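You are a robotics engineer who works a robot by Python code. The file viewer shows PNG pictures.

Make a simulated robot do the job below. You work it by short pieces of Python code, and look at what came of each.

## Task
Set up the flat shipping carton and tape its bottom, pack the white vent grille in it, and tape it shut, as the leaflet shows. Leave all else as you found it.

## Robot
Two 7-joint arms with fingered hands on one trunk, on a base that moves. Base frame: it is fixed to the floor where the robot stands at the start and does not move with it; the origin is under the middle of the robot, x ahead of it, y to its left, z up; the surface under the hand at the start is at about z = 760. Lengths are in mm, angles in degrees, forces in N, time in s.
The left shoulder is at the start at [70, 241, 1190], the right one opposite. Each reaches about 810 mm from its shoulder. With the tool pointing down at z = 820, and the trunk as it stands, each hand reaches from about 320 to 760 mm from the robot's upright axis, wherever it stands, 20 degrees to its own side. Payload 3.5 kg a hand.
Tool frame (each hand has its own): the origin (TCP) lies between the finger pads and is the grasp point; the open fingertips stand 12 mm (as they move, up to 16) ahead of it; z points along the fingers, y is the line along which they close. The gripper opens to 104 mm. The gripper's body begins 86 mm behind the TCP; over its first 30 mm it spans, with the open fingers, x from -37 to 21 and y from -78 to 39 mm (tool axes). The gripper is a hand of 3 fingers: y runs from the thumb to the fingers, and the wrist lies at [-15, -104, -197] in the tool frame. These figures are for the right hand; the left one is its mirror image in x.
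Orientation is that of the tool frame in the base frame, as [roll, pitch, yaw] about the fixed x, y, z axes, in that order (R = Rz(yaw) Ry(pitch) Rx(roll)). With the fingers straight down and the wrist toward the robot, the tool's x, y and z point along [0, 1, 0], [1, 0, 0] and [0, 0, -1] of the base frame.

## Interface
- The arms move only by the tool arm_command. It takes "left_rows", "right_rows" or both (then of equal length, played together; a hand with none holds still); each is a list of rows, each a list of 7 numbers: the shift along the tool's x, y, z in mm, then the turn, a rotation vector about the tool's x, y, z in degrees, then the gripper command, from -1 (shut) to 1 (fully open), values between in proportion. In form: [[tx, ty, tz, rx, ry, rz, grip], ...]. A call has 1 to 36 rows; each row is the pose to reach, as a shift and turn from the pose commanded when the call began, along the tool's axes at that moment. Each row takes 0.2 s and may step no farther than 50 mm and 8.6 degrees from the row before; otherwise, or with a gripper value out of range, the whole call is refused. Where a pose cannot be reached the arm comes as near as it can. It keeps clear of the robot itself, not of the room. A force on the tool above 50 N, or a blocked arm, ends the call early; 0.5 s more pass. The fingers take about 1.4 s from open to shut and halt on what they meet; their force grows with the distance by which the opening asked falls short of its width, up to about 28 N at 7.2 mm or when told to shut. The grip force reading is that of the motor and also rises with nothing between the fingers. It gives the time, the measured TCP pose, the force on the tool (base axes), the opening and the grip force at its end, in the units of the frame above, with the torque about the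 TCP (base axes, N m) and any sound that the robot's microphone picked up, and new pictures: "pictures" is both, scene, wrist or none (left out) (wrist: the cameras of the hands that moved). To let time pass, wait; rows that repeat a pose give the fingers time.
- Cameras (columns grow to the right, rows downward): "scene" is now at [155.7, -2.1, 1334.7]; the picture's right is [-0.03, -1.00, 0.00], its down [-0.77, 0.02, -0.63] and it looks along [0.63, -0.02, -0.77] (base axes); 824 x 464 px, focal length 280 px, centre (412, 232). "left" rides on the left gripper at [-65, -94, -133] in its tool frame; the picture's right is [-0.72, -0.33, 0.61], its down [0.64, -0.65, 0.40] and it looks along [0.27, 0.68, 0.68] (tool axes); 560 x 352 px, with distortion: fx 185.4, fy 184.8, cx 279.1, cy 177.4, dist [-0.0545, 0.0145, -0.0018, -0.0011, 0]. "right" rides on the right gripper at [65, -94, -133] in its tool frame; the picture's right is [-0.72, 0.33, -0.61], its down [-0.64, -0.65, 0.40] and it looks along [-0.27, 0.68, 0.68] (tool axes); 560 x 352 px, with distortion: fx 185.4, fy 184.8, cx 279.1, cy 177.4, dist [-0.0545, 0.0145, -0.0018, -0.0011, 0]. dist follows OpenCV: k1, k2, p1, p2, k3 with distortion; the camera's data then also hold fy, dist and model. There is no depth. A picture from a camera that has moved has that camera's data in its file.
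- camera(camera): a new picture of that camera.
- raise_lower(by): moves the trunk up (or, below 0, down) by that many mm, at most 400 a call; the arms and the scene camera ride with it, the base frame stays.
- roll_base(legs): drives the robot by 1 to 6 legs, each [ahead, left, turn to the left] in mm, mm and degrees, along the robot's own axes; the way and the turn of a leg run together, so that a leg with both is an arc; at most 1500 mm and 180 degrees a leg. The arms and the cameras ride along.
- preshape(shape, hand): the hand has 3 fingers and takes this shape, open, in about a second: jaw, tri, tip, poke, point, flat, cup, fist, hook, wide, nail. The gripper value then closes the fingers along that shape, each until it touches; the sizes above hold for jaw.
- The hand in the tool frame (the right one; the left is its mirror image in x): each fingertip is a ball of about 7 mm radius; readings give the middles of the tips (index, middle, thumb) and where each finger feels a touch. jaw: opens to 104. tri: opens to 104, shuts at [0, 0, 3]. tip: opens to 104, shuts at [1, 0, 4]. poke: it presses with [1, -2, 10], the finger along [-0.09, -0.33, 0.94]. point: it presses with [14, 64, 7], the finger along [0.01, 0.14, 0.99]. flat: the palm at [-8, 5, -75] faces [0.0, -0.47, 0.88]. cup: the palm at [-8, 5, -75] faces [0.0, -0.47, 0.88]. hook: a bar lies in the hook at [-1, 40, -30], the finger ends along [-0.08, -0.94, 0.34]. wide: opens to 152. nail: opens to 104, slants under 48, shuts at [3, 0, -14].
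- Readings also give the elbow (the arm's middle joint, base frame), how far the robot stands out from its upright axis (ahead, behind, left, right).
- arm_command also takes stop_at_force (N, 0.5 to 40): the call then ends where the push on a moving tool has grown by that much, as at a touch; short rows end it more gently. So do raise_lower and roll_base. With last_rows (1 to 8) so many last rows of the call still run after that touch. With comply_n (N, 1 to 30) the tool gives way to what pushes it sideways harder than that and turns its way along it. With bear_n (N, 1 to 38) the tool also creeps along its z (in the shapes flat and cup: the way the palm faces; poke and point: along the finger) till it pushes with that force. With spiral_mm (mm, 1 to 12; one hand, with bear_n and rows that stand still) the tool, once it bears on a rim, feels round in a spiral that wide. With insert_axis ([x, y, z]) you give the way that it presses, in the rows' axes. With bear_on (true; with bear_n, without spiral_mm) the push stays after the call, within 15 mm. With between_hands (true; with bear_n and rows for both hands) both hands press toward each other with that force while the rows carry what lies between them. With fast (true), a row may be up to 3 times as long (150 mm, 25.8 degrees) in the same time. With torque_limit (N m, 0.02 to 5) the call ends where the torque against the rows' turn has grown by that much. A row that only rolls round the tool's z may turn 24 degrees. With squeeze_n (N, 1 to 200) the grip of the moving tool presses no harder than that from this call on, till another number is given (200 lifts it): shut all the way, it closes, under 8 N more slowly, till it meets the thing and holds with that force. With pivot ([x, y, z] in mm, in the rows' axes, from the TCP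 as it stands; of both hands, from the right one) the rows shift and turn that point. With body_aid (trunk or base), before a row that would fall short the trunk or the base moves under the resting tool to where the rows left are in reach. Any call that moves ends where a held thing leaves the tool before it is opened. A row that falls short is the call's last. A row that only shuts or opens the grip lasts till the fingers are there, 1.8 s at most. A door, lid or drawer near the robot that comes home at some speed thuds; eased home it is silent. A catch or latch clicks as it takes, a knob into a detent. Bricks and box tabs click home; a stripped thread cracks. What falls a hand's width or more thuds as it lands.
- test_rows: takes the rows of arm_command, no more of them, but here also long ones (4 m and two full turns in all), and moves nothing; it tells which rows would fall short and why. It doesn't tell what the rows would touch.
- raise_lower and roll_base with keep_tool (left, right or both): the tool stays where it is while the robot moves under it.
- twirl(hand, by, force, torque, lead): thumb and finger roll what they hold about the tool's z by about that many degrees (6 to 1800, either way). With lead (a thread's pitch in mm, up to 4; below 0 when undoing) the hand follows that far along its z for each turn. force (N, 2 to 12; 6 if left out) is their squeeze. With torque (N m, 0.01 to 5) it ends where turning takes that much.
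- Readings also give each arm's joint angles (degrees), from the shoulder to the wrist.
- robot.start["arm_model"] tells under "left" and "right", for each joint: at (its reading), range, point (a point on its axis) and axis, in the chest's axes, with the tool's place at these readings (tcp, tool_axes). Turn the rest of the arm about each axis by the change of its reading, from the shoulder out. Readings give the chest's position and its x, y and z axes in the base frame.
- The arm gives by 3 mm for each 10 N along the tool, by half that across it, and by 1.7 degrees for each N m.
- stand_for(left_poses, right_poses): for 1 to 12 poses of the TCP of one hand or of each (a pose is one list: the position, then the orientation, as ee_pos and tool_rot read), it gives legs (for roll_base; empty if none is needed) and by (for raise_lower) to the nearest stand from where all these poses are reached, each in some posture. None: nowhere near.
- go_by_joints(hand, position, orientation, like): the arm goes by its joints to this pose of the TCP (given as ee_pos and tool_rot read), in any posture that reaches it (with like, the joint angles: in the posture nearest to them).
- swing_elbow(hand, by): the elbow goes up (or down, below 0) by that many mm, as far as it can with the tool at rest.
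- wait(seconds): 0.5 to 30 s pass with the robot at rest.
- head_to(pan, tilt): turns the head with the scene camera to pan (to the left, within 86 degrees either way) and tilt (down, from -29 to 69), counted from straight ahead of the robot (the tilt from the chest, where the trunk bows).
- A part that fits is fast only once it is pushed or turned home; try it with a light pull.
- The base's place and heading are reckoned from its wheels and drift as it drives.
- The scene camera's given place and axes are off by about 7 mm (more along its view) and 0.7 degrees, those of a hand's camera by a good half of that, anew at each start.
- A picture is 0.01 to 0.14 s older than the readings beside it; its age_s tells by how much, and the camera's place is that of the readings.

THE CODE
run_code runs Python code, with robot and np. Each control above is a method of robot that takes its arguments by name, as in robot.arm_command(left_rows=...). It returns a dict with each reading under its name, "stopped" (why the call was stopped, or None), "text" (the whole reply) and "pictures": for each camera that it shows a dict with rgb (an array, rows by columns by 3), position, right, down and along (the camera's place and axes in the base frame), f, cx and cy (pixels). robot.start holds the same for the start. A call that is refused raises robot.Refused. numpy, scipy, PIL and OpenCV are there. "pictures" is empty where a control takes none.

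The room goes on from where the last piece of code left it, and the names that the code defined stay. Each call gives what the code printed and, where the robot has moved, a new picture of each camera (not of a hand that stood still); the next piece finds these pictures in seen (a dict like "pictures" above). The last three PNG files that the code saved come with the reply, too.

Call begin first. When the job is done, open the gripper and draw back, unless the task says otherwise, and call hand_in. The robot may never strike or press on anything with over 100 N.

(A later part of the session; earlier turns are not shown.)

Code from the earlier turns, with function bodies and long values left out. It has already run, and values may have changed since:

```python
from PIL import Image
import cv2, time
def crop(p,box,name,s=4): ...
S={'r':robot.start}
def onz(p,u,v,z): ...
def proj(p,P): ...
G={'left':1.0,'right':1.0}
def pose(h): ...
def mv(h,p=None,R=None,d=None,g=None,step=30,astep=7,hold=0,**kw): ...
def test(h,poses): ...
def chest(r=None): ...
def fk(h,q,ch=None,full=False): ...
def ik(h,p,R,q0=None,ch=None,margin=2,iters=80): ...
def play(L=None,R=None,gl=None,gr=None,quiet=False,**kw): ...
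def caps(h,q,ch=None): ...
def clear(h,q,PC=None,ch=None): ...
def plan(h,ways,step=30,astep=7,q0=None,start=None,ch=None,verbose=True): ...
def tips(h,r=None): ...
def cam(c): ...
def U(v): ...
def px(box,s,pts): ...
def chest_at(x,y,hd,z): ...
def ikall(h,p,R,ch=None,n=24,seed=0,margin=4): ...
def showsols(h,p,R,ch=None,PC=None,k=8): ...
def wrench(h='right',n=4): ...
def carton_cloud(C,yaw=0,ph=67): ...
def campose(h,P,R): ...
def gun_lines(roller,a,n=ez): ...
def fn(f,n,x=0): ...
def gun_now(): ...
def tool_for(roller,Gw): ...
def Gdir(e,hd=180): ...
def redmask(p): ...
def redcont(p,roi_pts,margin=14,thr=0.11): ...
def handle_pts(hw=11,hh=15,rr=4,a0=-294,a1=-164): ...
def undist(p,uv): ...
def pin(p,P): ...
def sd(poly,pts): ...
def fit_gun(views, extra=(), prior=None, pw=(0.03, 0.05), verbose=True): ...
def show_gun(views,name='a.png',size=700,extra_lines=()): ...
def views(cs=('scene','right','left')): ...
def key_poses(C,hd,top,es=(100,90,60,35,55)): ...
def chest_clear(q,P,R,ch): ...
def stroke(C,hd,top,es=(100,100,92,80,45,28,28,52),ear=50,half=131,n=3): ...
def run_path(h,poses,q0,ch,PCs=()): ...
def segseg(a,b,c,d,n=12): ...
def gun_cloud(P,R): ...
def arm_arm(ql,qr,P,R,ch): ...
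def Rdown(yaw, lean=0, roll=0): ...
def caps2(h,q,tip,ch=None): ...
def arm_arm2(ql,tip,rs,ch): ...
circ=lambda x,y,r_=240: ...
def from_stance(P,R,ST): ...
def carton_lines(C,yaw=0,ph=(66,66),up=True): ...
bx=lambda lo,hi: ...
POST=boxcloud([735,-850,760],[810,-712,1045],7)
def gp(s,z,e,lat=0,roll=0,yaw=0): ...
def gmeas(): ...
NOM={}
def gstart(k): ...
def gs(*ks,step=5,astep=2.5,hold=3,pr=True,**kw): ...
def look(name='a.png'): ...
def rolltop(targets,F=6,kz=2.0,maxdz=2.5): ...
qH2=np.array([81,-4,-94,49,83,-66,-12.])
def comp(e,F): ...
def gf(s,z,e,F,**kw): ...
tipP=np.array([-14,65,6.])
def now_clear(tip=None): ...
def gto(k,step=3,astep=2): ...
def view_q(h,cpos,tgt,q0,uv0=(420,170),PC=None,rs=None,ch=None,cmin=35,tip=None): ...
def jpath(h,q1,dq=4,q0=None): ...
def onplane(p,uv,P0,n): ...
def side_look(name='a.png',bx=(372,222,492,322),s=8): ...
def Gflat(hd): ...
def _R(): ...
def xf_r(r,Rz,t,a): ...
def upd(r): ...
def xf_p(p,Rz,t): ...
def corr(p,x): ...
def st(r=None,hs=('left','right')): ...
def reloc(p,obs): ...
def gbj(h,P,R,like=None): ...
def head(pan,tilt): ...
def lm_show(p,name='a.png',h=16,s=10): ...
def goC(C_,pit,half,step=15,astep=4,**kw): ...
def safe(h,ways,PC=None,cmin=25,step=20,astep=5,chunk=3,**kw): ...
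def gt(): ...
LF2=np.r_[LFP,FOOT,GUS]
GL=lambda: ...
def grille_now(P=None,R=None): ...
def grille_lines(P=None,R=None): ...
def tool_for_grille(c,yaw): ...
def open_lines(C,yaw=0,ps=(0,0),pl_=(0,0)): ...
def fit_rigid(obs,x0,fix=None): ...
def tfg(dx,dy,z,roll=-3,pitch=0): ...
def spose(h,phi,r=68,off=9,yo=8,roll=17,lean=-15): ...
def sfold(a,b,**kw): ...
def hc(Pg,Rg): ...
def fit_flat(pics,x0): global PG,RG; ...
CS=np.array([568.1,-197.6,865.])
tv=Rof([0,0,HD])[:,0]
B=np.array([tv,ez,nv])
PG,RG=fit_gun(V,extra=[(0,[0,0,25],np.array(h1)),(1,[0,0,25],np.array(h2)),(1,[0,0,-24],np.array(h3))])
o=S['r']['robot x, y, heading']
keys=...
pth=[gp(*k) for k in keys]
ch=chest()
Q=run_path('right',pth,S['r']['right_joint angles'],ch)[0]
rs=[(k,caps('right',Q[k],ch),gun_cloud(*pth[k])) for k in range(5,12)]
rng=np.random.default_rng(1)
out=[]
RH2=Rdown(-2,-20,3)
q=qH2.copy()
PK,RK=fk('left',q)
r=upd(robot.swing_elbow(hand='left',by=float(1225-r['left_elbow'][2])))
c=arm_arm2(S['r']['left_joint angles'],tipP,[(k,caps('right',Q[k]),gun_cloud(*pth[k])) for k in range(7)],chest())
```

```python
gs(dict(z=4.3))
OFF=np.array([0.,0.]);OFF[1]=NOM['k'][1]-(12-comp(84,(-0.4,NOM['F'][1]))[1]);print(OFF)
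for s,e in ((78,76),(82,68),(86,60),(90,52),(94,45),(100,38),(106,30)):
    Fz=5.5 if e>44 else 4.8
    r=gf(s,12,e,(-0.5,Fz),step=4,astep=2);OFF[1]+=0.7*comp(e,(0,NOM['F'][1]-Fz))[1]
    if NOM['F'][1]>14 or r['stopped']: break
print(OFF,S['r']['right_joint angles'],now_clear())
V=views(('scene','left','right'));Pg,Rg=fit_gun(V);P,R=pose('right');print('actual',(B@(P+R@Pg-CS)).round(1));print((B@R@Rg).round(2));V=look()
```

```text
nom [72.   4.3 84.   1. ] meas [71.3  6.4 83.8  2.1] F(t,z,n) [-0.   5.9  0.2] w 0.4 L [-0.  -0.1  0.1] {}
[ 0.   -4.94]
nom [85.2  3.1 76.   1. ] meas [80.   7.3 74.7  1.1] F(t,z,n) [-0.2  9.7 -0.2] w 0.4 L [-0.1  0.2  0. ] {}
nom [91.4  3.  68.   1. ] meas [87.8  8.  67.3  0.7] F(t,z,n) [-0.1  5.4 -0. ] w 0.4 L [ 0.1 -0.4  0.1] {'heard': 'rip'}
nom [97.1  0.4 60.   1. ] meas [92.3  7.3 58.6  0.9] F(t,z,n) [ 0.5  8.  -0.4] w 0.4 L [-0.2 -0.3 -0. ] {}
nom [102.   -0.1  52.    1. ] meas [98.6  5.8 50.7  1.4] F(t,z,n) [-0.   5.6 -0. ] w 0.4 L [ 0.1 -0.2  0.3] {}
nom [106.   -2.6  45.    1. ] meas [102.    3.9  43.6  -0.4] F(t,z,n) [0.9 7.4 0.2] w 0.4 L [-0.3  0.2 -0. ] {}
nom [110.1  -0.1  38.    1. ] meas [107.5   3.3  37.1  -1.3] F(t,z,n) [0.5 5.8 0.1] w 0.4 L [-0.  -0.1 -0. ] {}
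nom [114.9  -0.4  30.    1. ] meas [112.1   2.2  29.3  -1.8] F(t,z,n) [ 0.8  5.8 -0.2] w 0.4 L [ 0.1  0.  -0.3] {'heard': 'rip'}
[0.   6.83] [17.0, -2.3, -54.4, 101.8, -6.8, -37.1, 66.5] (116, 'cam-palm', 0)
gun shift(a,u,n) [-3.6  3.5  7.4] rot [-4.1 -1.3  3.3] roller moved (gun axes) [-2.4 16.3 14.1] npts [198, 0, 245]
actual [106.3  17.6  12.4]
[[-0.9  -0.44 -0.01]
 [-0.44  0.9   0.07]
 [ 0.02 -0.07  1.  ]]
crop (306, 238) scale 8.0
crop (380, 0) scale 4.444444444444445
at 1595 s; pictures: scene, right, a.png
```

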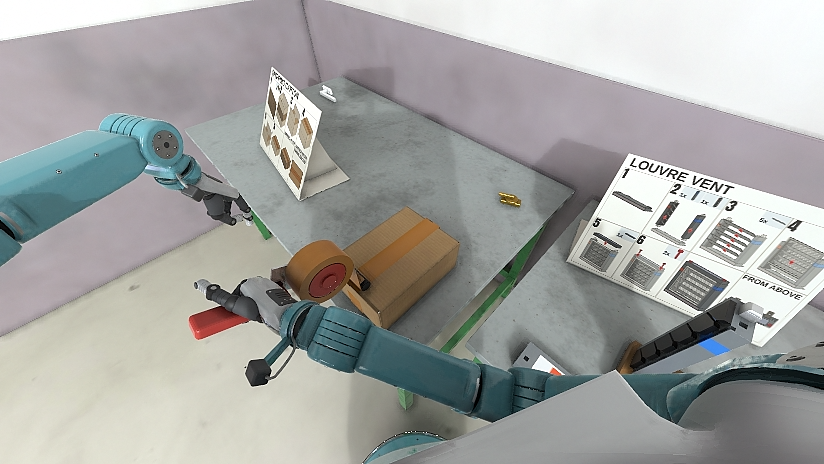

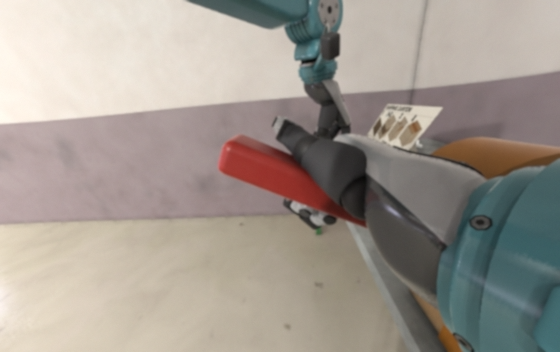

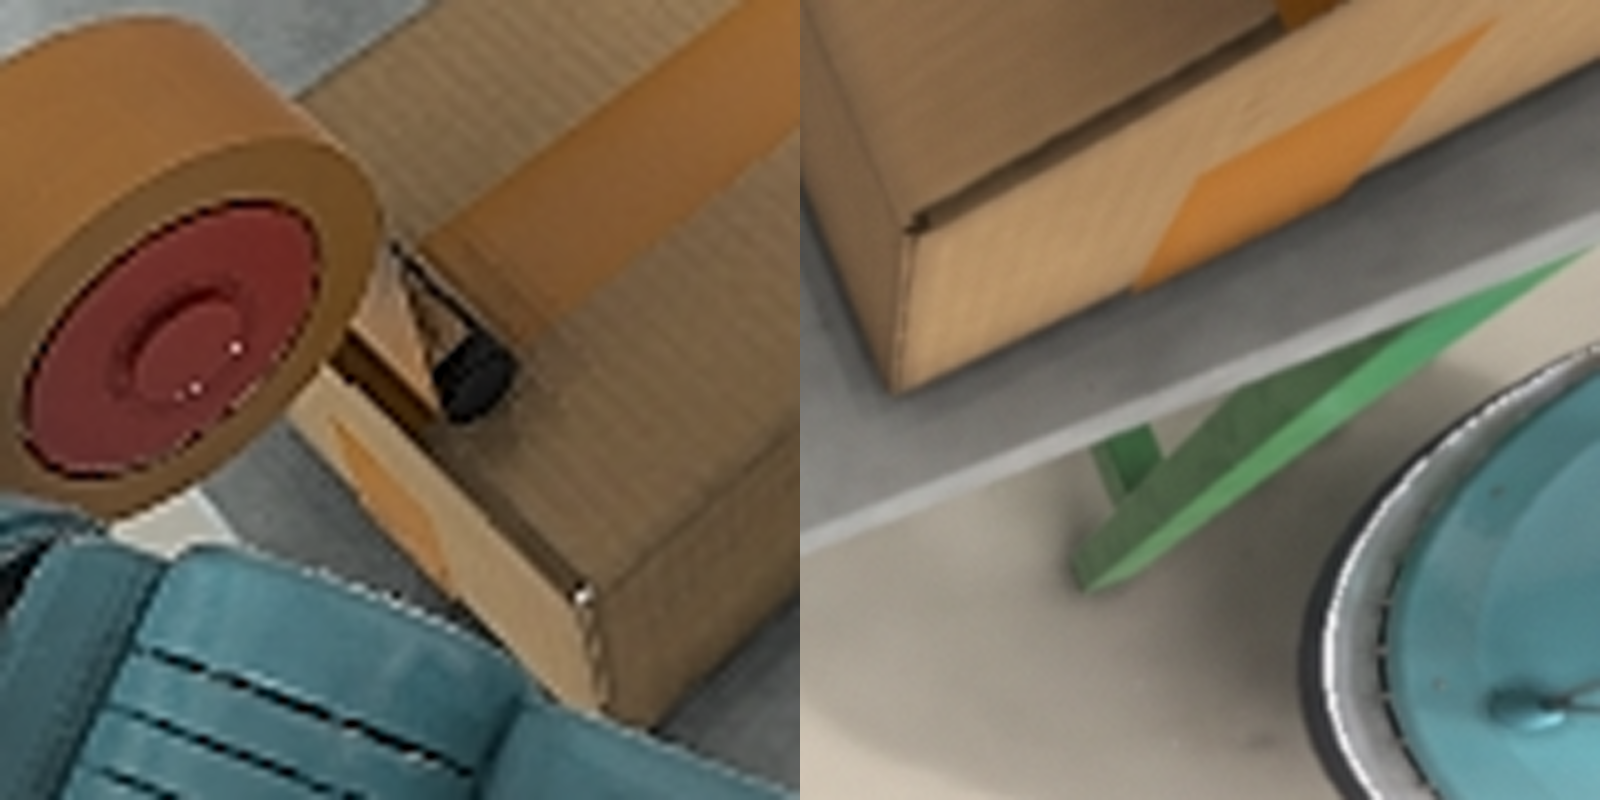

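```python
ps_=V[0][0]
for nm,uv,z in (('hub end',(478,381),880),('tape R',(545,330),866),('tape R2',(795,125),866),('tape L',(425,240),866),('tape L2',(735,5),866),('wall top',(440,452),862)):
    u,v=px((306,238),8,[uv])[0];print(nm,(B@(onz(ps_,u,v,z)-CS)).round(1))
RH2=Rdown(10,-22,2);TP2=np.array([595,-190,868.])
W1=(np.array([534,-60,930])-Rdown(14,-21,3)@tipP,Rdown(14,-21,3));W2=(TP2+[0,0,30]-RH2@tipP,RH2)
rs=[(0,caps('right',S['r']['right_joint angles']),gun_cloud(*pose('right')))]
pl=plan('left',[W1,W2],step=25,astep=5);q=S['r']['left_joint angles']
for P,R in pl:
    q,e=ik('left',P,R,q);print((P+R@tipP).round(),q.round(),round(e,1),fk('left',q,None,True)[2][3].round(),arm_arm2(q,tipP,rs,chest()),clear('left',q,LF2))
```

```text
hub end [111.2  13.   30.6]
tape R [84.3 -1.  23.8]
tape R2 [-13.3  -1.   22.4]
tape L [ 89.5  -1.  -23.1]
tape L2 [-32.   -1.  -23.7]
wall top [127.1  -5.   30.7]
  [474. -62. 960.] q [ 87.  -3. -90.  34.  87. -67. -15.] err 0.1 leaflet (254, 'fing')
  [ 536. -187.  928.] q [ 84. -10. -95.  48.  81. -65.   4.] err 0.1 leaflet (254, 'fing')
[372.  44. 926.] [ 89.  20. -93.  50.  83. -68. -11.] 0.0 [ 102. -173. 1223.] (109, 'cam-palm', 0) (266, 'fing')
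[392.  31. 927.] [ 89.  18. -93.  50.  84. -68. -10.] 0.0 [ 113. -176. 1223.] (105, 'cam-palm', 0) (261, 'fing')
[413.  18. 927.] [ 88.  16. -93.  49.  84. -68. -10.] 0.0 [ 124. -178. 1222.] (103, 'cam-gun', 0) (257, 'fing')
[433.   5. 927.] [ 88.  14. -93.  48.  84. -68. -10.] 0.0 [ 137. -182. 1221.] (93, 'cam-gun', 0) (254, 'fing')
[453.  -8. 928.] [ 88.  11. -92.  47.  84. -68. -10.] 0.0 [ 151. -186. 1220.] (85, 'cam-gun', 0) (254, 'fing')
[473. -21. 928.] [ 88.   8. -92.  45.  85. -68. -10.] 0.0 [ 165. -192. 1219.] (80, 'cam-gun', 0) (255, 'fing')
[494. -34. 929.] [ 88.   5. -92.  42.  85. -67. -11.] 0.0 [ 181. -199. 1218.] (78, 'cam-gun', 0) (258, 'fing')
[514. -47. 929.] [ 87.   1. -91.  39.  86. -67. -13.] 0.0 [ 198. -208. 1217.] (78, 'cam-gun', 0) (262, 'fing')
[534. -60. 930.] [ 87.  -3. -90.  34.  87. -67. -15.] 0.1 [ 217. -220. 1216.] (79, 'cam-gun', 0) (268, 'fing')
[544. -82. 925.] [ 87.  -3. -92.  39.  86. -67. -10.] 0.0 [ 216. -220. 1214.] (74, 'thumb-gun', 0) (286, 'fing')
[ 554. -103.  919.] [ 86.  -3. -92.  42.  85. -66.  -6.] 0.0 [ 217. -221. 1211.] (66, 'thumb-gun', 0) (302, 'palm')
[ 565. -125.  914.] [ 86.  -4. -93.  45.  84. -66.  -3.] 0.0 [ 222. -225. 1209.] (62, 'thumb-gun', 0) (319, 'palm')
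[ 575. -147.  909.] [ 85.  -6. -94.  47.  83. -66.  -0.] 0.0 [ 227. -229. 1206.] (63, 'thumb-gun', 0) (336, 'palm')
[ 585. -168.  903.] [ 85.  -7. -95.  48.  82. -66.   2.] 0.0 [ 235. -235. 1203.] (68, 'thumb-gun', 0) (354, 'palm')
[ 595. -190.  898.] [ 84. -10. -95.  48.  81. -65.   4.] 0.0 [ 243. -243. 1201.] (71, 'fore-wr', 0) (372, 'palm')
at 1595 s; pictures: none, as the robot has not moved
```

```python
pl=plan('left',[W1,W2],step=25,astep=5,verbose=False)
for i in range(0,len(pl),3):
    r=play(L=pl[i:i+3],quiet=True);c=now_clear();print(np.round(r['left_elbow']),c,tips('left')[0].round())
    if r['stopped'] or c[0]<20: break
    if r['left_elbow'][2]<1185: r=upd(robot.swing_elbow(hand='left',by=float(1205-r['left_elbow'][2])))
gs({})
if c[0]>=20:
    dz=tips('left')[0][2]-(867+7+5);r=mv('left',d=[0,0,-dz],step=6,hold=2,quiet=True)
    for k in range(10):
        r=mv('left',d=[-0.5,0,-2.5],step=2,hold=3,quiet=True);print(r['left_mean force'],tips('left')[0].round(1))
        if r['left_mean force'][2]>13: break
    gs({});print(now_clear())
    p=cam('left');crop(p,(300,170,520,350),'a.png',5)
```

```text
[ 125. -177. 1218.] (101, 'cam-gun', 0) [415.  16. 932.]
[ 165. -191. 1219.] (84, 'cam-gun', 0) [470. -19. 938.]
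[ 216. -220. 1215.] (80, 'cam-gun', 0) [538. -63. 940.]
[ 220. -221. 1202.] (61, 'thumb-gun', 0) [ 563. -125.  918.]
[ 244. -246. 1202.] (71, 'fore-wr', 0) [ 594. -188.  905.]
nom [114.9  -0.4  30.    1. ] meas [112.    3.6  29.1   0.8] F(t,z,n) [-0.1  5.   0.2] w 0.4 L [ 0.2 -0.2 -0.1] {}
[-0.35, 0.34, -0.07] [ 594.6 -187.2  877.3]
[0.01, 0.17, 0.08] [ 593.1 -188.2  874.4]
[-0.38, -0.11, 1.27] [ 593.1 -187.7  872. ]
[-0.22, -0.78, 3.64] [ 593.1 -188.1  871.7]
[-1.01, -1.32, 8.56] [ 592.3 -186.5  872.7]
[-2.42, -1.61, 12.76] [ 593.8 -187.6  870.7]
[-4.35, -2.18, 17.55] [ 593.4 -187.3  870.3]
nom [114.9  -0.4  30.    1. ] meas [113.6   4.   29.1   0.7] F(t,z,n) [-0.1  4.5 -0.1] w 0.4 L [ 5.8 17.6  1.8] {}
(45, 'fore-wr', 0)
at 1613 s; pictures: scene, left, a.png
```

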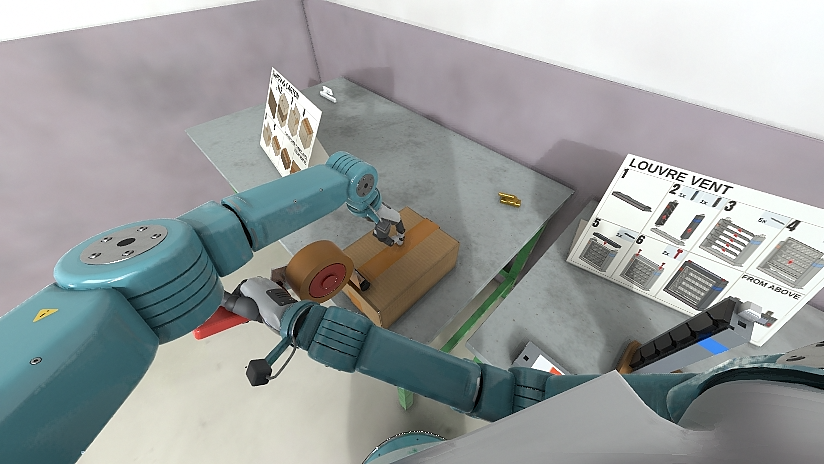

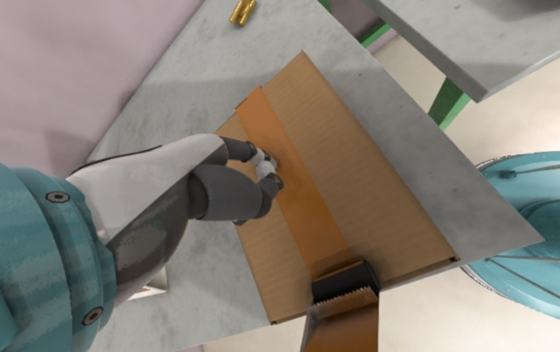

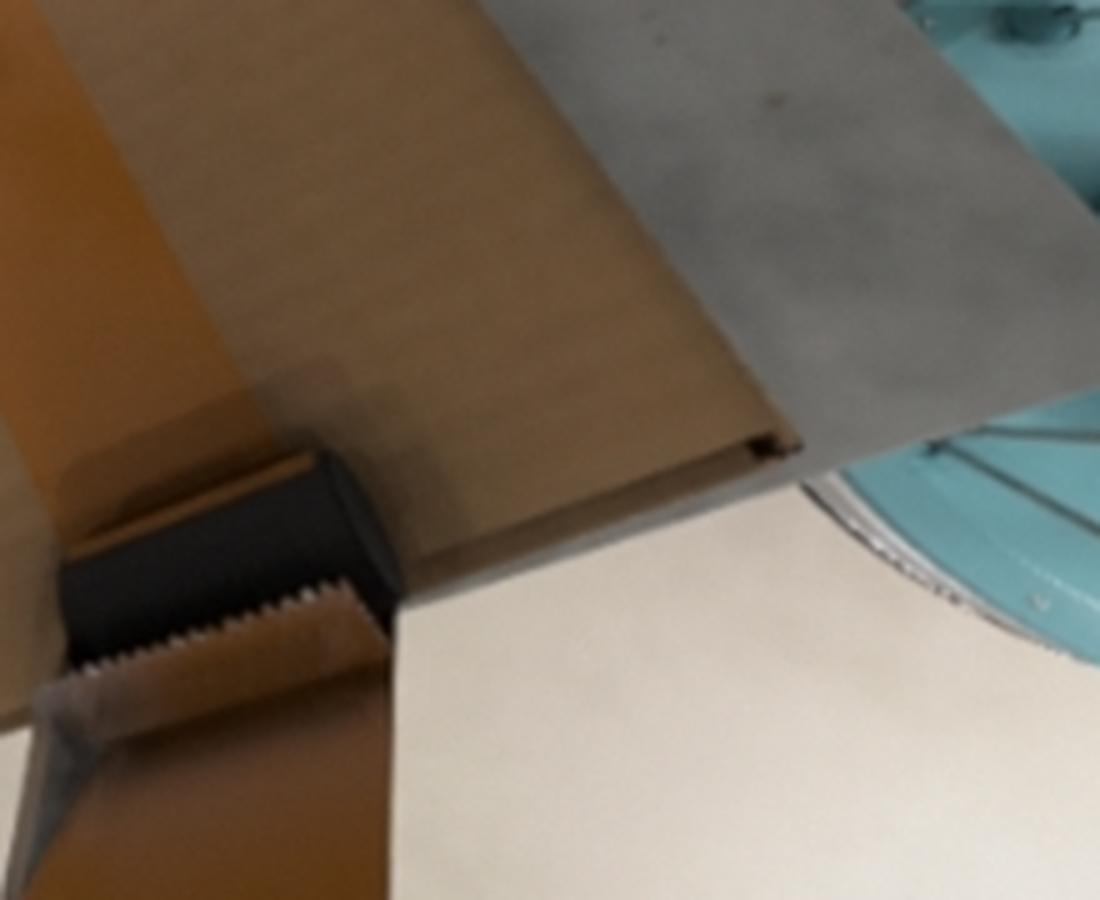

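```python
r=mv('left',d=[-4,0,0],step=1.5,hold=3,quiet=True);print(r['left_mean force'])
def wallview(name='a.png'):
    V=views(('scene','left','right'))
    a_=cv2.resize(np.asarray(V[0][0]['rgb'],np.uint8)[245:335,300:400],None,fx=8,fy=8,interpolation=cv2.INTER_CUBIC)
    b_=cv2.resize(np.asarray(V[1][0]['rgb'],np.uint8)[232:352,280:430],None,fx=6,fy=6,interpolation=cv2.INTER_CUBIC)
    im=np.hstack([a_,b_]);Image.fromarray(np.clip(255*(im/255.)**0.7,0,255).astype(np.uint8)).save(name);return V
SP=lambda u,v:np.array(px((300,245),8,[(u,v)])[0]);LP=lambda u,v:np.array(px((280,232),6,[(u-800,v)])[0])
gf(111,12,27,(-0.3,4.7),step=3,astep=1.5,) 
gs(dict(lat=-1))
gf(117,12,24,(-0.3,4.7),step=3,astep=1.5)
V=wallview()
```

```text
[-5.57, -1.75, 16.92]
nom [118.9   1.7  27.    1. ] meas [118.3   4.8  26.6   1.1] F(t,z,n) [-0.5  3.9 -0.2] w 0.4 L [ 3.  16.7  0.9] {}
nom [118.9   1.7  27.   -1. ] meas [118.5   3.8  26.8  -1.9] F(t,z,n) [0.2 4.  0.1] w 0.4 L [ 1.9 16.   0.7] {}
nom [124.2   1.   24.   -1. ] meas [122.5   3.5  23.8  -0.8] F(t,z,n) [ 0.5  5.1 -0.1] w 0.4 L [ 0.7 15.   0.1] {}
at 1618 s; pictures: scene, right, left, a.png
```

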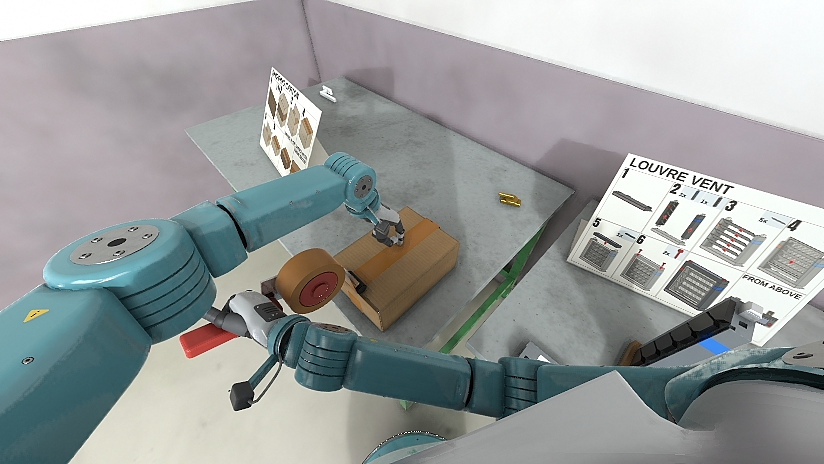

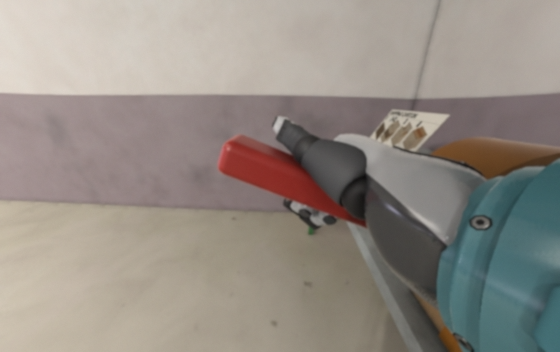

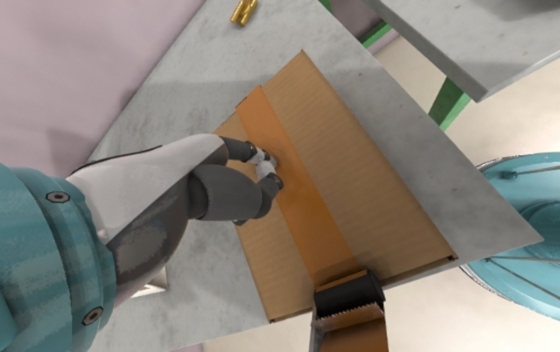

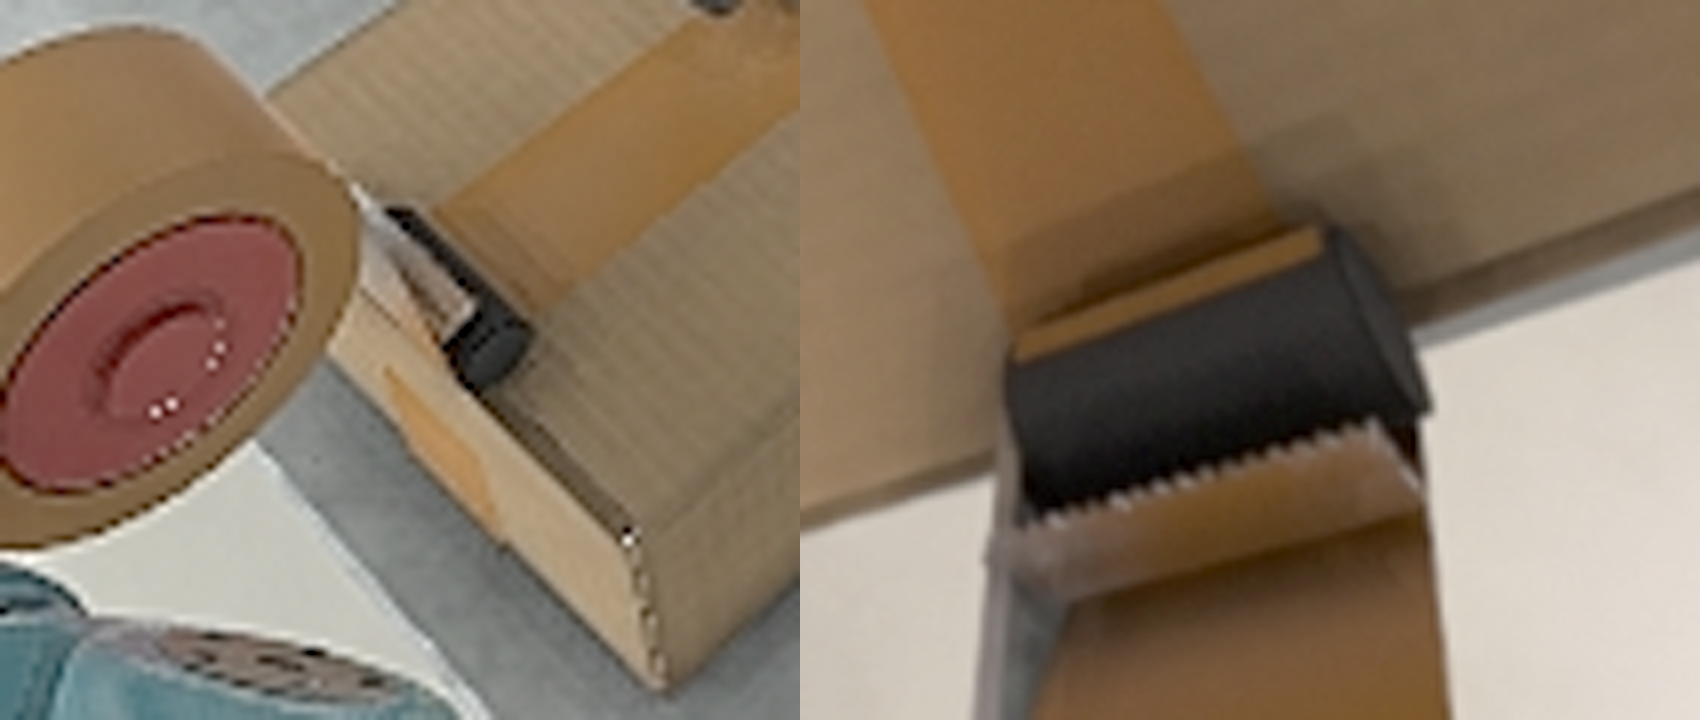

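```python
def refit(V,extra,prior=None):
    Pg,Rg=fit_gun(V,extra=extra,prior=prior);P,R=pose('right');g=P+R@Pg;Gw=R@Rg;a=Gw[:,0]
    print('roller',(B@(g-CS)).round(1),'blade',(B@(g+Gw@[-10.6,28.5,0]-CS)).round(1),'roll',(B@(g+Gw@[-106.3,59.9,0]-CS)).round(1),'e',round(np.degrees(np.arctan2(-a[2],-a@tv)),1),'axis',(B@Gw[:,2]).round(3))
    print('res',[(proj(V[i][0],g+Gw@np.array(m,float))[0]-uv).round(1).tolist() for i,m,uv in extra]);return Pg,Rg
Pg,Rg=refit(V,[(0,[0,0,25],SP(502,356)),(1,[0,0,25],LP(1382,320)),(0,[-10.6,28.5,25],SP(472,302)),(1,[-10.6,28.5,25],LP(1378,422)),(1,[-10.6,28.5,-24],LP(1025,522))])
for nm,uv,z in (('flap end',(1600,222),866),('wall top',(1600,250),861.5),('flap end L',(900,482),866),('wall top L',(900,500),861.5),('tape R',(1270,205),866),('tape L',(1000,295),866)):
    print(nm,(B@(onz(V[1][0],*LP(*uv),z)-CS)).round(1))
```

```text
gun shift(a,u,n) [-3.3  0.8  6.6] rot [-2.8  0.5  0.1] roller moved (gun axes) [-3.3  1.1  6.1] npts [213, 0, 245]
roller [125.1   5.8   5.2] blade [123.4  36.2   4. ] roll [198.4 103.4   3.2] e 23.7 axis [-0.02  0.04  1.  ]
res [[-1.7, 1.1], [2.2, 0.4], [0.3, -0.3], [-0.4, -1.6], [-2.2, 0.5]]
flap end [123.7  -1.   59. ]
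wall top [128.2  -5.5  57. ]
flap end L [126.7  -1.  -56.6]
wall top L [130.7  -5.5 -60.9]
tape R [107.2  -1.   21. ]
tape L [105.4  -1.  -25.3]
at 1618 s; pictures: none, as the robot has not moved
```

```python
for s,z,F in ((120,12,(0.3,4.5)),(124,11,(1.2,4.3)),(127,9,(2.2,3.9)),(130,6,(3.1,3.2))):
    r=gf(s,z,24,F,step=1.5)
V=wallview();print(now_clear())
```

```text
nom [126.3   2.6  24.   -1. ] meas [124.8   2.2  24.   -1.5] F(t,z,n) [-0.2  4.4 -0. ] w 0.4 L [-0.2 15.   0.6] {}
nom [129.    3.7  24.   -1. ] meas [128.4   3.6  24.3  -1.2] F(t,z,n) [0.9 4.2 0.5] w 0.4 L [-1.6 14.   0.5] {}
nom [130.4   4.7  24.   -1. ] meas [132.2   2.8  24.8  -2.3] F(t,z,n) [3.4 4.8 0. ] w 0.4 L [-2.5 13.7  0.2] {}
nom [131.4   5.6  24.   -1. ] meas [133.5   3.1  24.9  -0.5] F(t,z,n) [ 1.4  3.5 -0.1] w 0.4 L [-3.1 13.3  0. ] {}
(59, 'fore-wr', 0)
at 1623 s; pictures: scene, right, left, a.png
```

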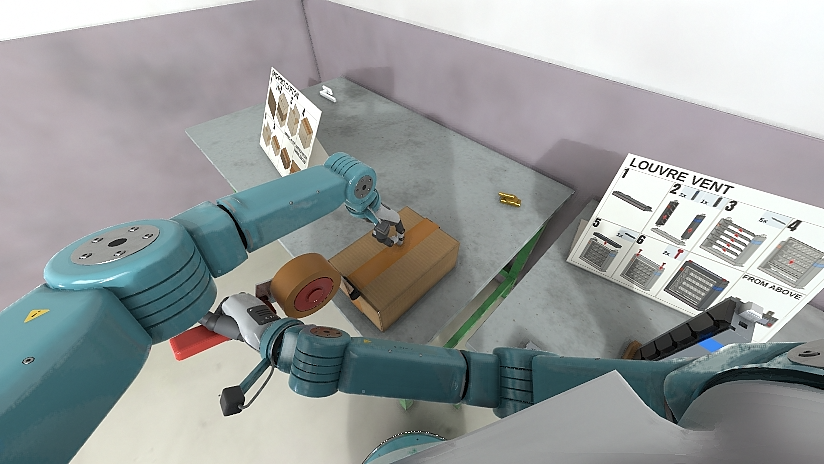

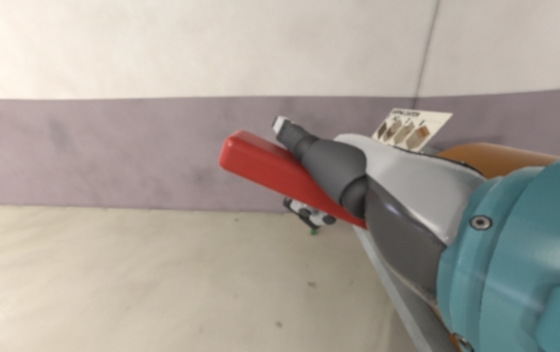

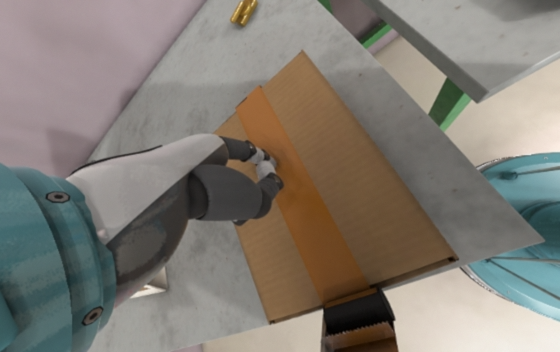

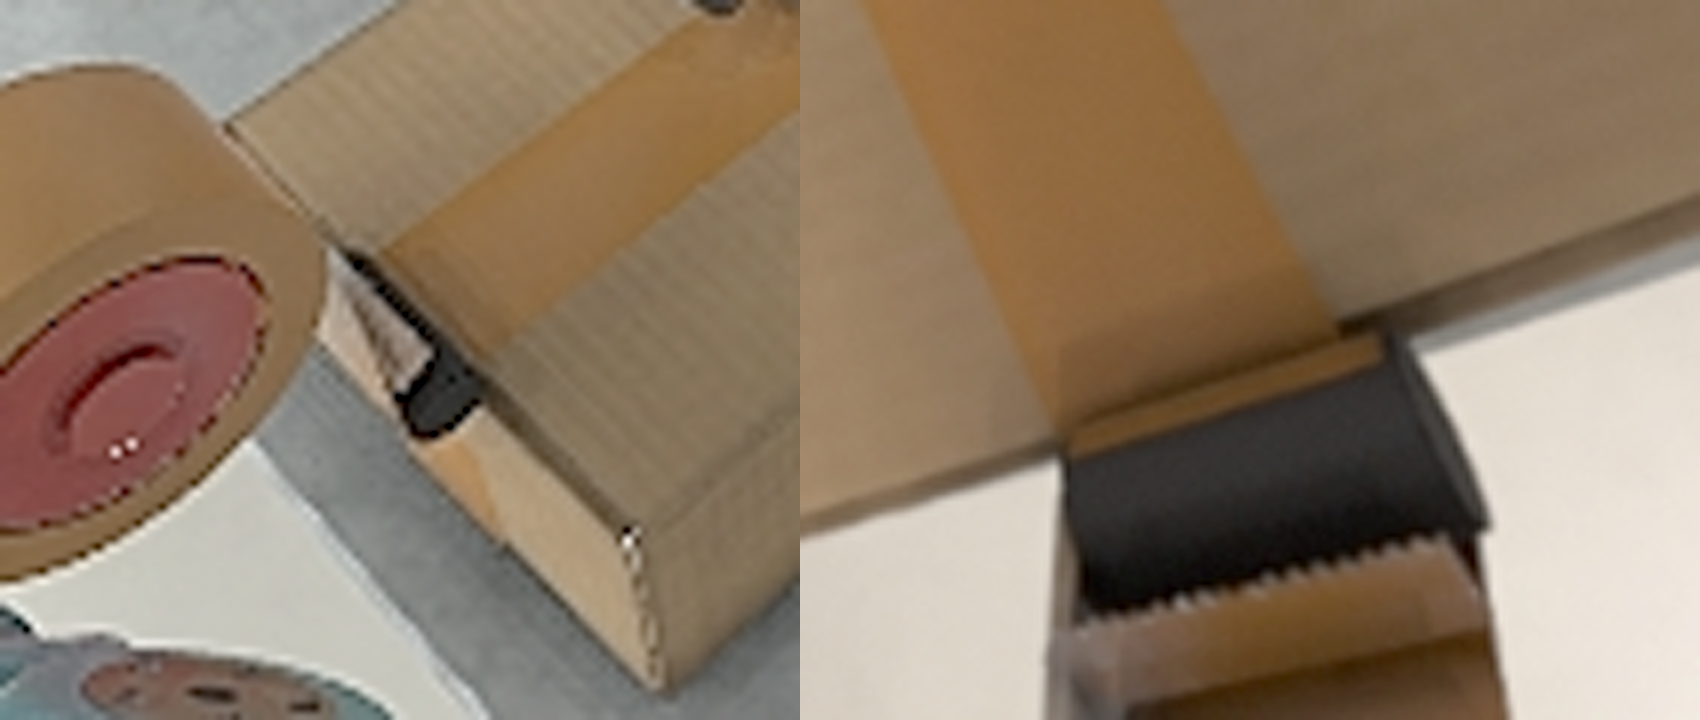

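```python
r=mv('left',d=[0,0,-1.2],step=1.5,hold=2,quiet=True)
for k in range(10):
    F=NOM['F'];n=np.hypot(F[0],F[1]);nrm=U([F[0],F[1]]) if n>1 else np.array([1.,0]);tan=np.array([nrm[1],-nrm[0]])
    if nrm[0]>0.9: break
    d=tan*2.0+nrm*np.clip((n-4.5)*0.5,-1.5,1.5)
    r=gs(dict(s=NOM['k'][0]+d[0],z=NOM['k'][1]+d[1]),step=1.5)
V=wallview();print(now_clear())
```

```text
nom [133.2   4.5  24.   -1. ] meas [133.9   3.1  24.9  -0.4] F(t,z,n) [ 2.6  3.7 -0. ] w 0.4 L [-2.7 16.3 -0.2] {}
nom [134.8   3.3  24.   -1. ] meas [137.2  -2.8  25.8  -1.3] F(t,z,n) [ 0.1 -0.1 -0.3] w 0.1 L [-2.9 16.5  0.6] {}
(63, 'fore-wr', 0)
at 1626 s; pictures: scene, left, a.png
```

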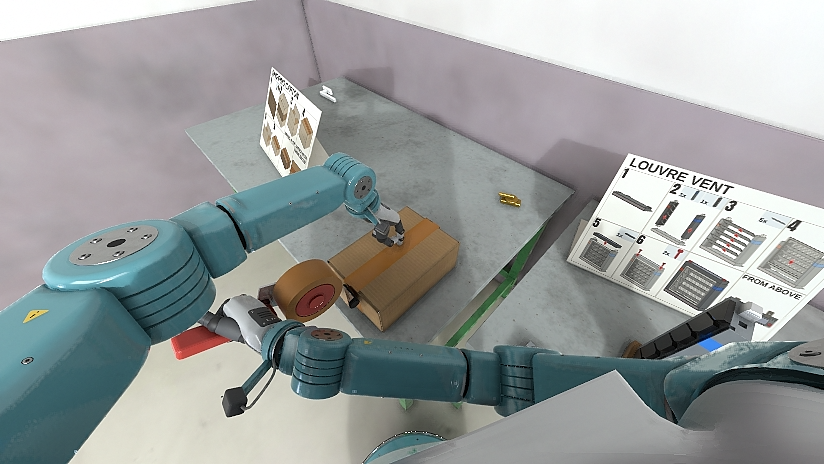

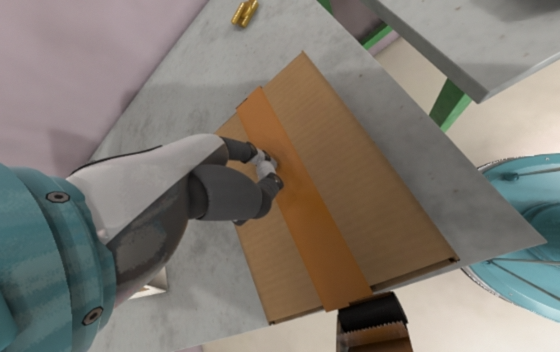

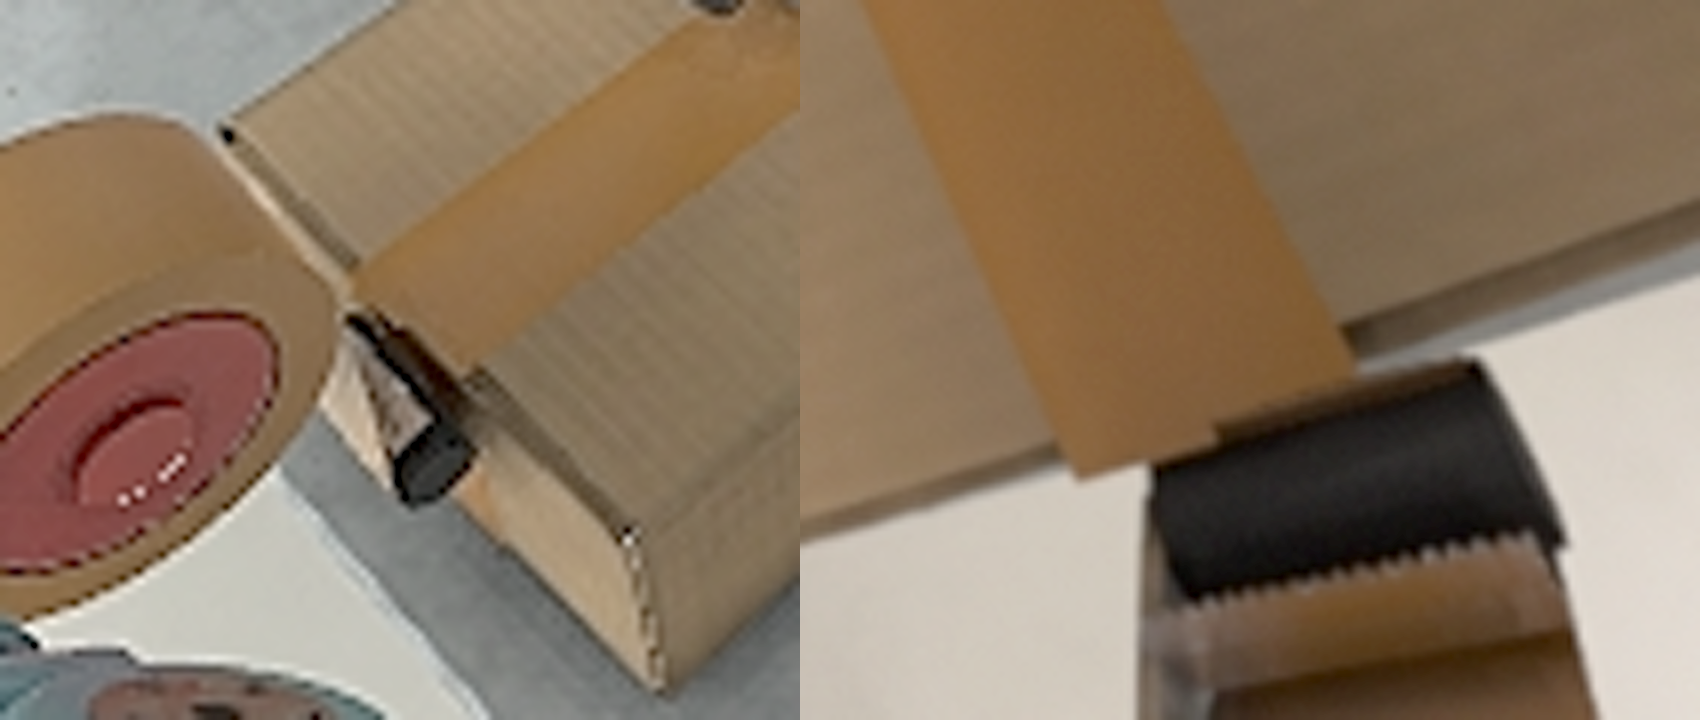

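```python
Pg,Rg=refit(V,[(0,[0,0,25],SP(437,470)),(1,[0,0,25],LP(1522,455)),(0,[-10.6,28.5,25],SP(430,415)),(1,[-10.6,28.5,25],LP(1530,538)),(1,[-10.6,28.5,-24],LP(1172,605))],prior=(Pg,Rg))
sv=(PG,RG);PG,RG=Pg,Rg;show_gun(V,'a.png',600);PG,RG=sv
P0,R0=NOM['pose'];print('nominal under new model',(B@(P0+R0@Pg-CS)).round(1));print(S['r']['right_fingertips'],S['r'].get('right_touch'),S['r']['right_grip_force'])
```

```text
gun shift(a,u,n) [ 0.  -0.1 -0.9] rot [ 4.2 -1.8 -4.6] roller moved (gun axes) [ -3.1 -17.4   2.9] npts [220, 0, 249]
roller [150.1 -14.7   8.4] blade [144.9  15.2   9.1] roll [211.6  90.6   7.9] e 30.3 axis [ 0.04 -0.02  1.  ]
res [[-1.0, 0.8], [1.1, 0.0], [-0.2, -0.3], [0.5, -1.9], [-1.9, 0.8]]
crop (157, 197) scale 2.857
crop (329, 218) scale 4.478
crop (210, 2) scale 1.714
nominal under new model [147.2  -8.9   8.8]
[[6.9, -14.1, -52.3], [-10.2, -10.8, -55.7], [48.4, 49.0, -41.9]] [[8.3, -11.5, -55.1], [-9.1, -9.3, -59.2], [20.2, -8.3, -74.8]] 27.8
at 1626 s; pictures: a.png
```

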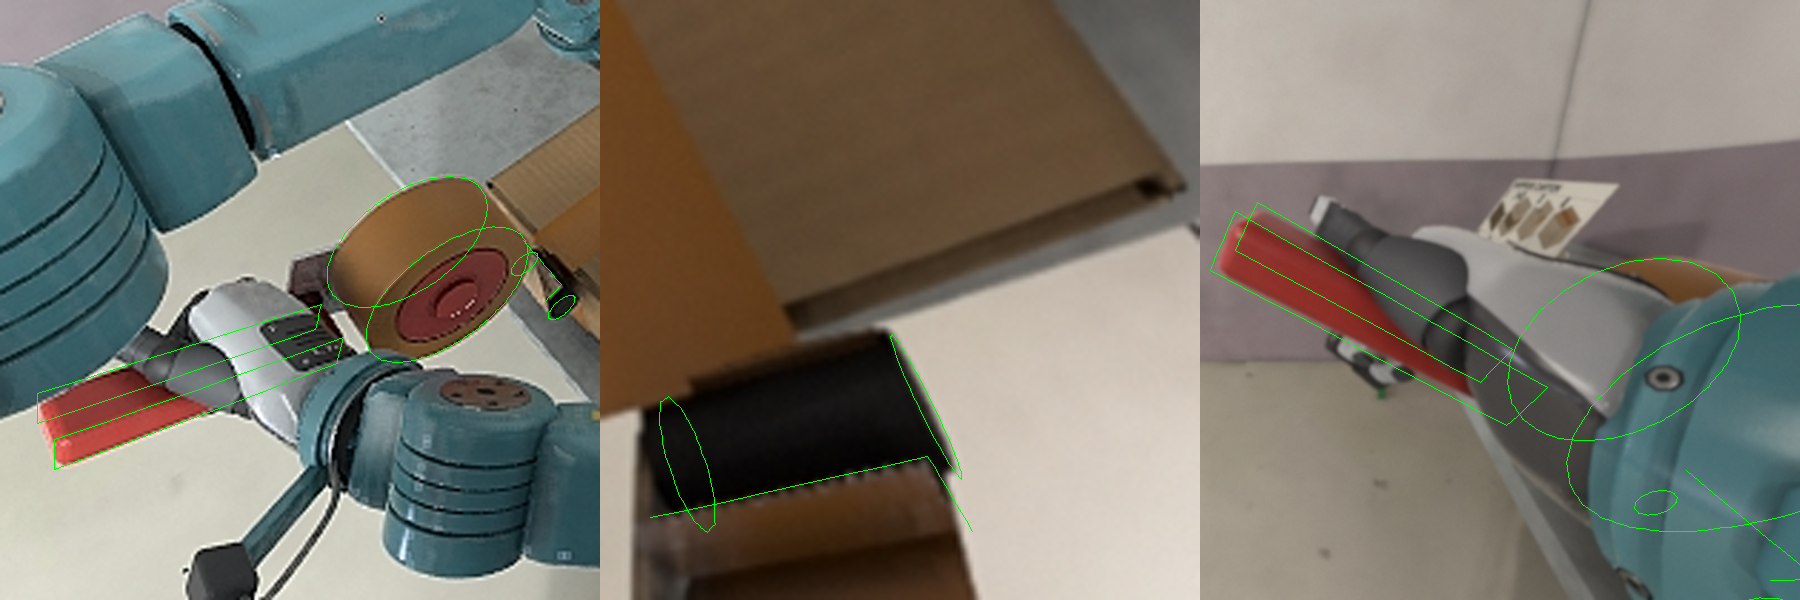

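```python
PG,RG=Pg,Rg
gto((146,-5,25,2),step=2,astep=1.5)
for k in range(8):
    if NOM['F'][0]>4: break
    gs(dict(s=NOM['k'][0]-2,z=NOM['k'][1]+0.3),step=1.5)
V=wallview();print(now_clear())
```

```text
nom [146.  -5.  25.   2.] meas [145.8  -4.9  25.    0.3] F(t,z,n) [ 0.1  0.  -0.1] w 0.1 L [-1.4 16.9  0.5] {}
nom [144.   -4.7  25.    2. ] meas [143.8  -3.4  25.    0.9] F(t,z,n) [1.7 0.8 0. ] w 0.1 L [-1.5 16.2  0.6] {}
nom [142.   -4.4  25.    2. ] meas [142.1  -0.5  24.8   2. ] F(t,z,n) [3.2 1.7 0.2] w 0.1 L [-0.8 16.6  0.6] {}
nom [140.   -4.1  25.    2. ] meas [139.2  -0.1  24.6   1.9] F(t,z,n) [2.2 2.3 0.2] w 0.1 L [-1.2 16.3  0.5] {}
nom [138.   -3.8  25.    2. ] meas [137.9   1.7  24.5   1. ] F(t,z,n) [5.6 3.9 0.8] w 0.1 L [-2.1 15.6  0.1] {}
(59, 'fore-wr', 0)
at 1633 s; pictures: scene, right, a.png
```

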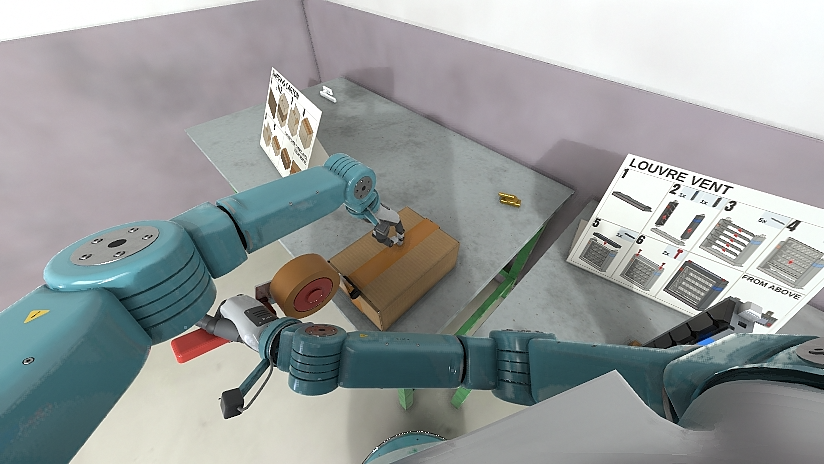

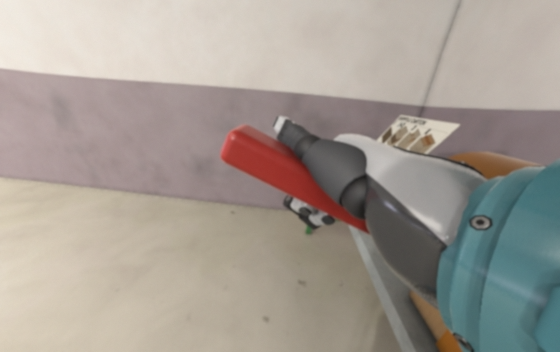

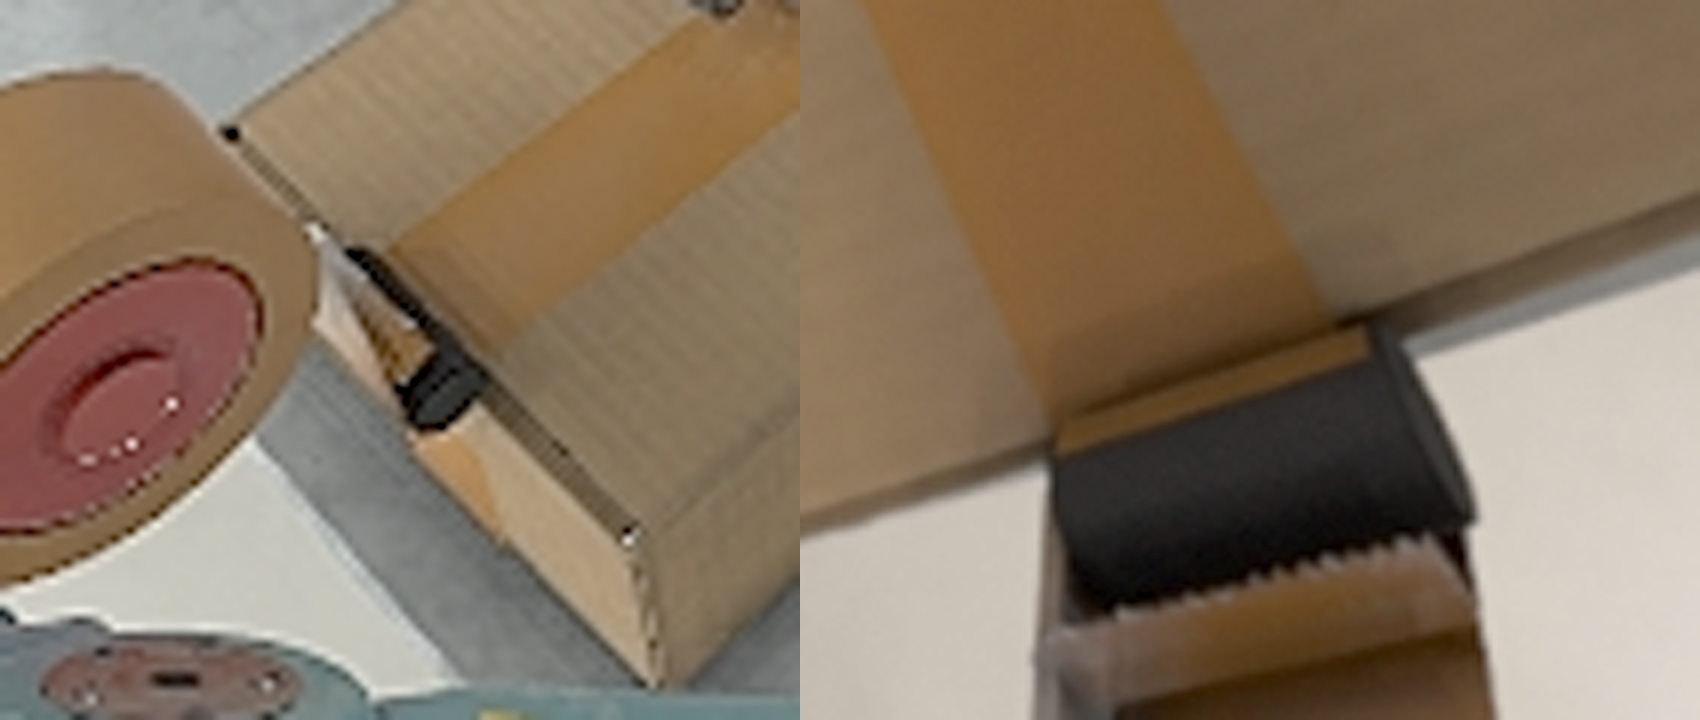

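```python
for s,z in ((140,-7),(141,-10),(141.5,-13)):
    r=gs(dict(s=s,z=z),step=1.5)
for k in range(4):
    s=NOM['k'][0]+np.clip((NOM['F'][0]-4.6)/1.2,-2,2)
    r=gs(dict(s=s,z=NOM['k'][1]-(3 if NOM['F'][0]>2.5 else 0)),step=1.5)
V=wallview();print(now_clear())
```

```text
nom [140.  -7.  25.   2.] meas [140.   -1.9  24.3   2.2] F(t,z,n) [4.7 3.8 0.6] w 0.1 L [-2.4 16.4  0.4] {}
nom [141. -10.  25.   2.] meas [141.8  -3.7  24.    2.4] F(t,z,n) [4.5 4.4 0.3] w 0.0 L [-2.6 16.2  0.4] {}
nom [141.5 -13.   25.    2. ] meas [141.4  -5.1  23.6   2.1] F(t,z,n) [7.4 6.  0.6] w 0.0 L [-2.4 15.9  0.1] {}
nom [143.5 -16.   25.    2. ] meas [143.2  -8.2  23.3   2.7] F(t,z,n) [6.4 6.3 0.7] w 0.0 L [-2.1 16.4  0.1] {}
nom [145. -19.  25.   2.] meas [143.9  -7.1  23.2   3.4] F(t,z,n) [6.4 6.8 0.3] w 0.0 L [-2.3 15.1 -0.1] {}
nom [146.4 -22.   25.    2. ] meas [144.6  -9.7  22.9   2. ] F(t,z,n) [5.7 6.5 0.2] w 0.0 L [-2.3 15.6  0.7] {}
nom [147.3 -25.   25.    2. ] meas [144.6 -13.   22.8   2.3] F(t,z,n) [6.1 7.  0.3] w 0.0 L [-2.7 15.8 -0.1] {}
(78, 'fore-wr', 0)
at 1644 s; pictures: scene, right, a.png
```

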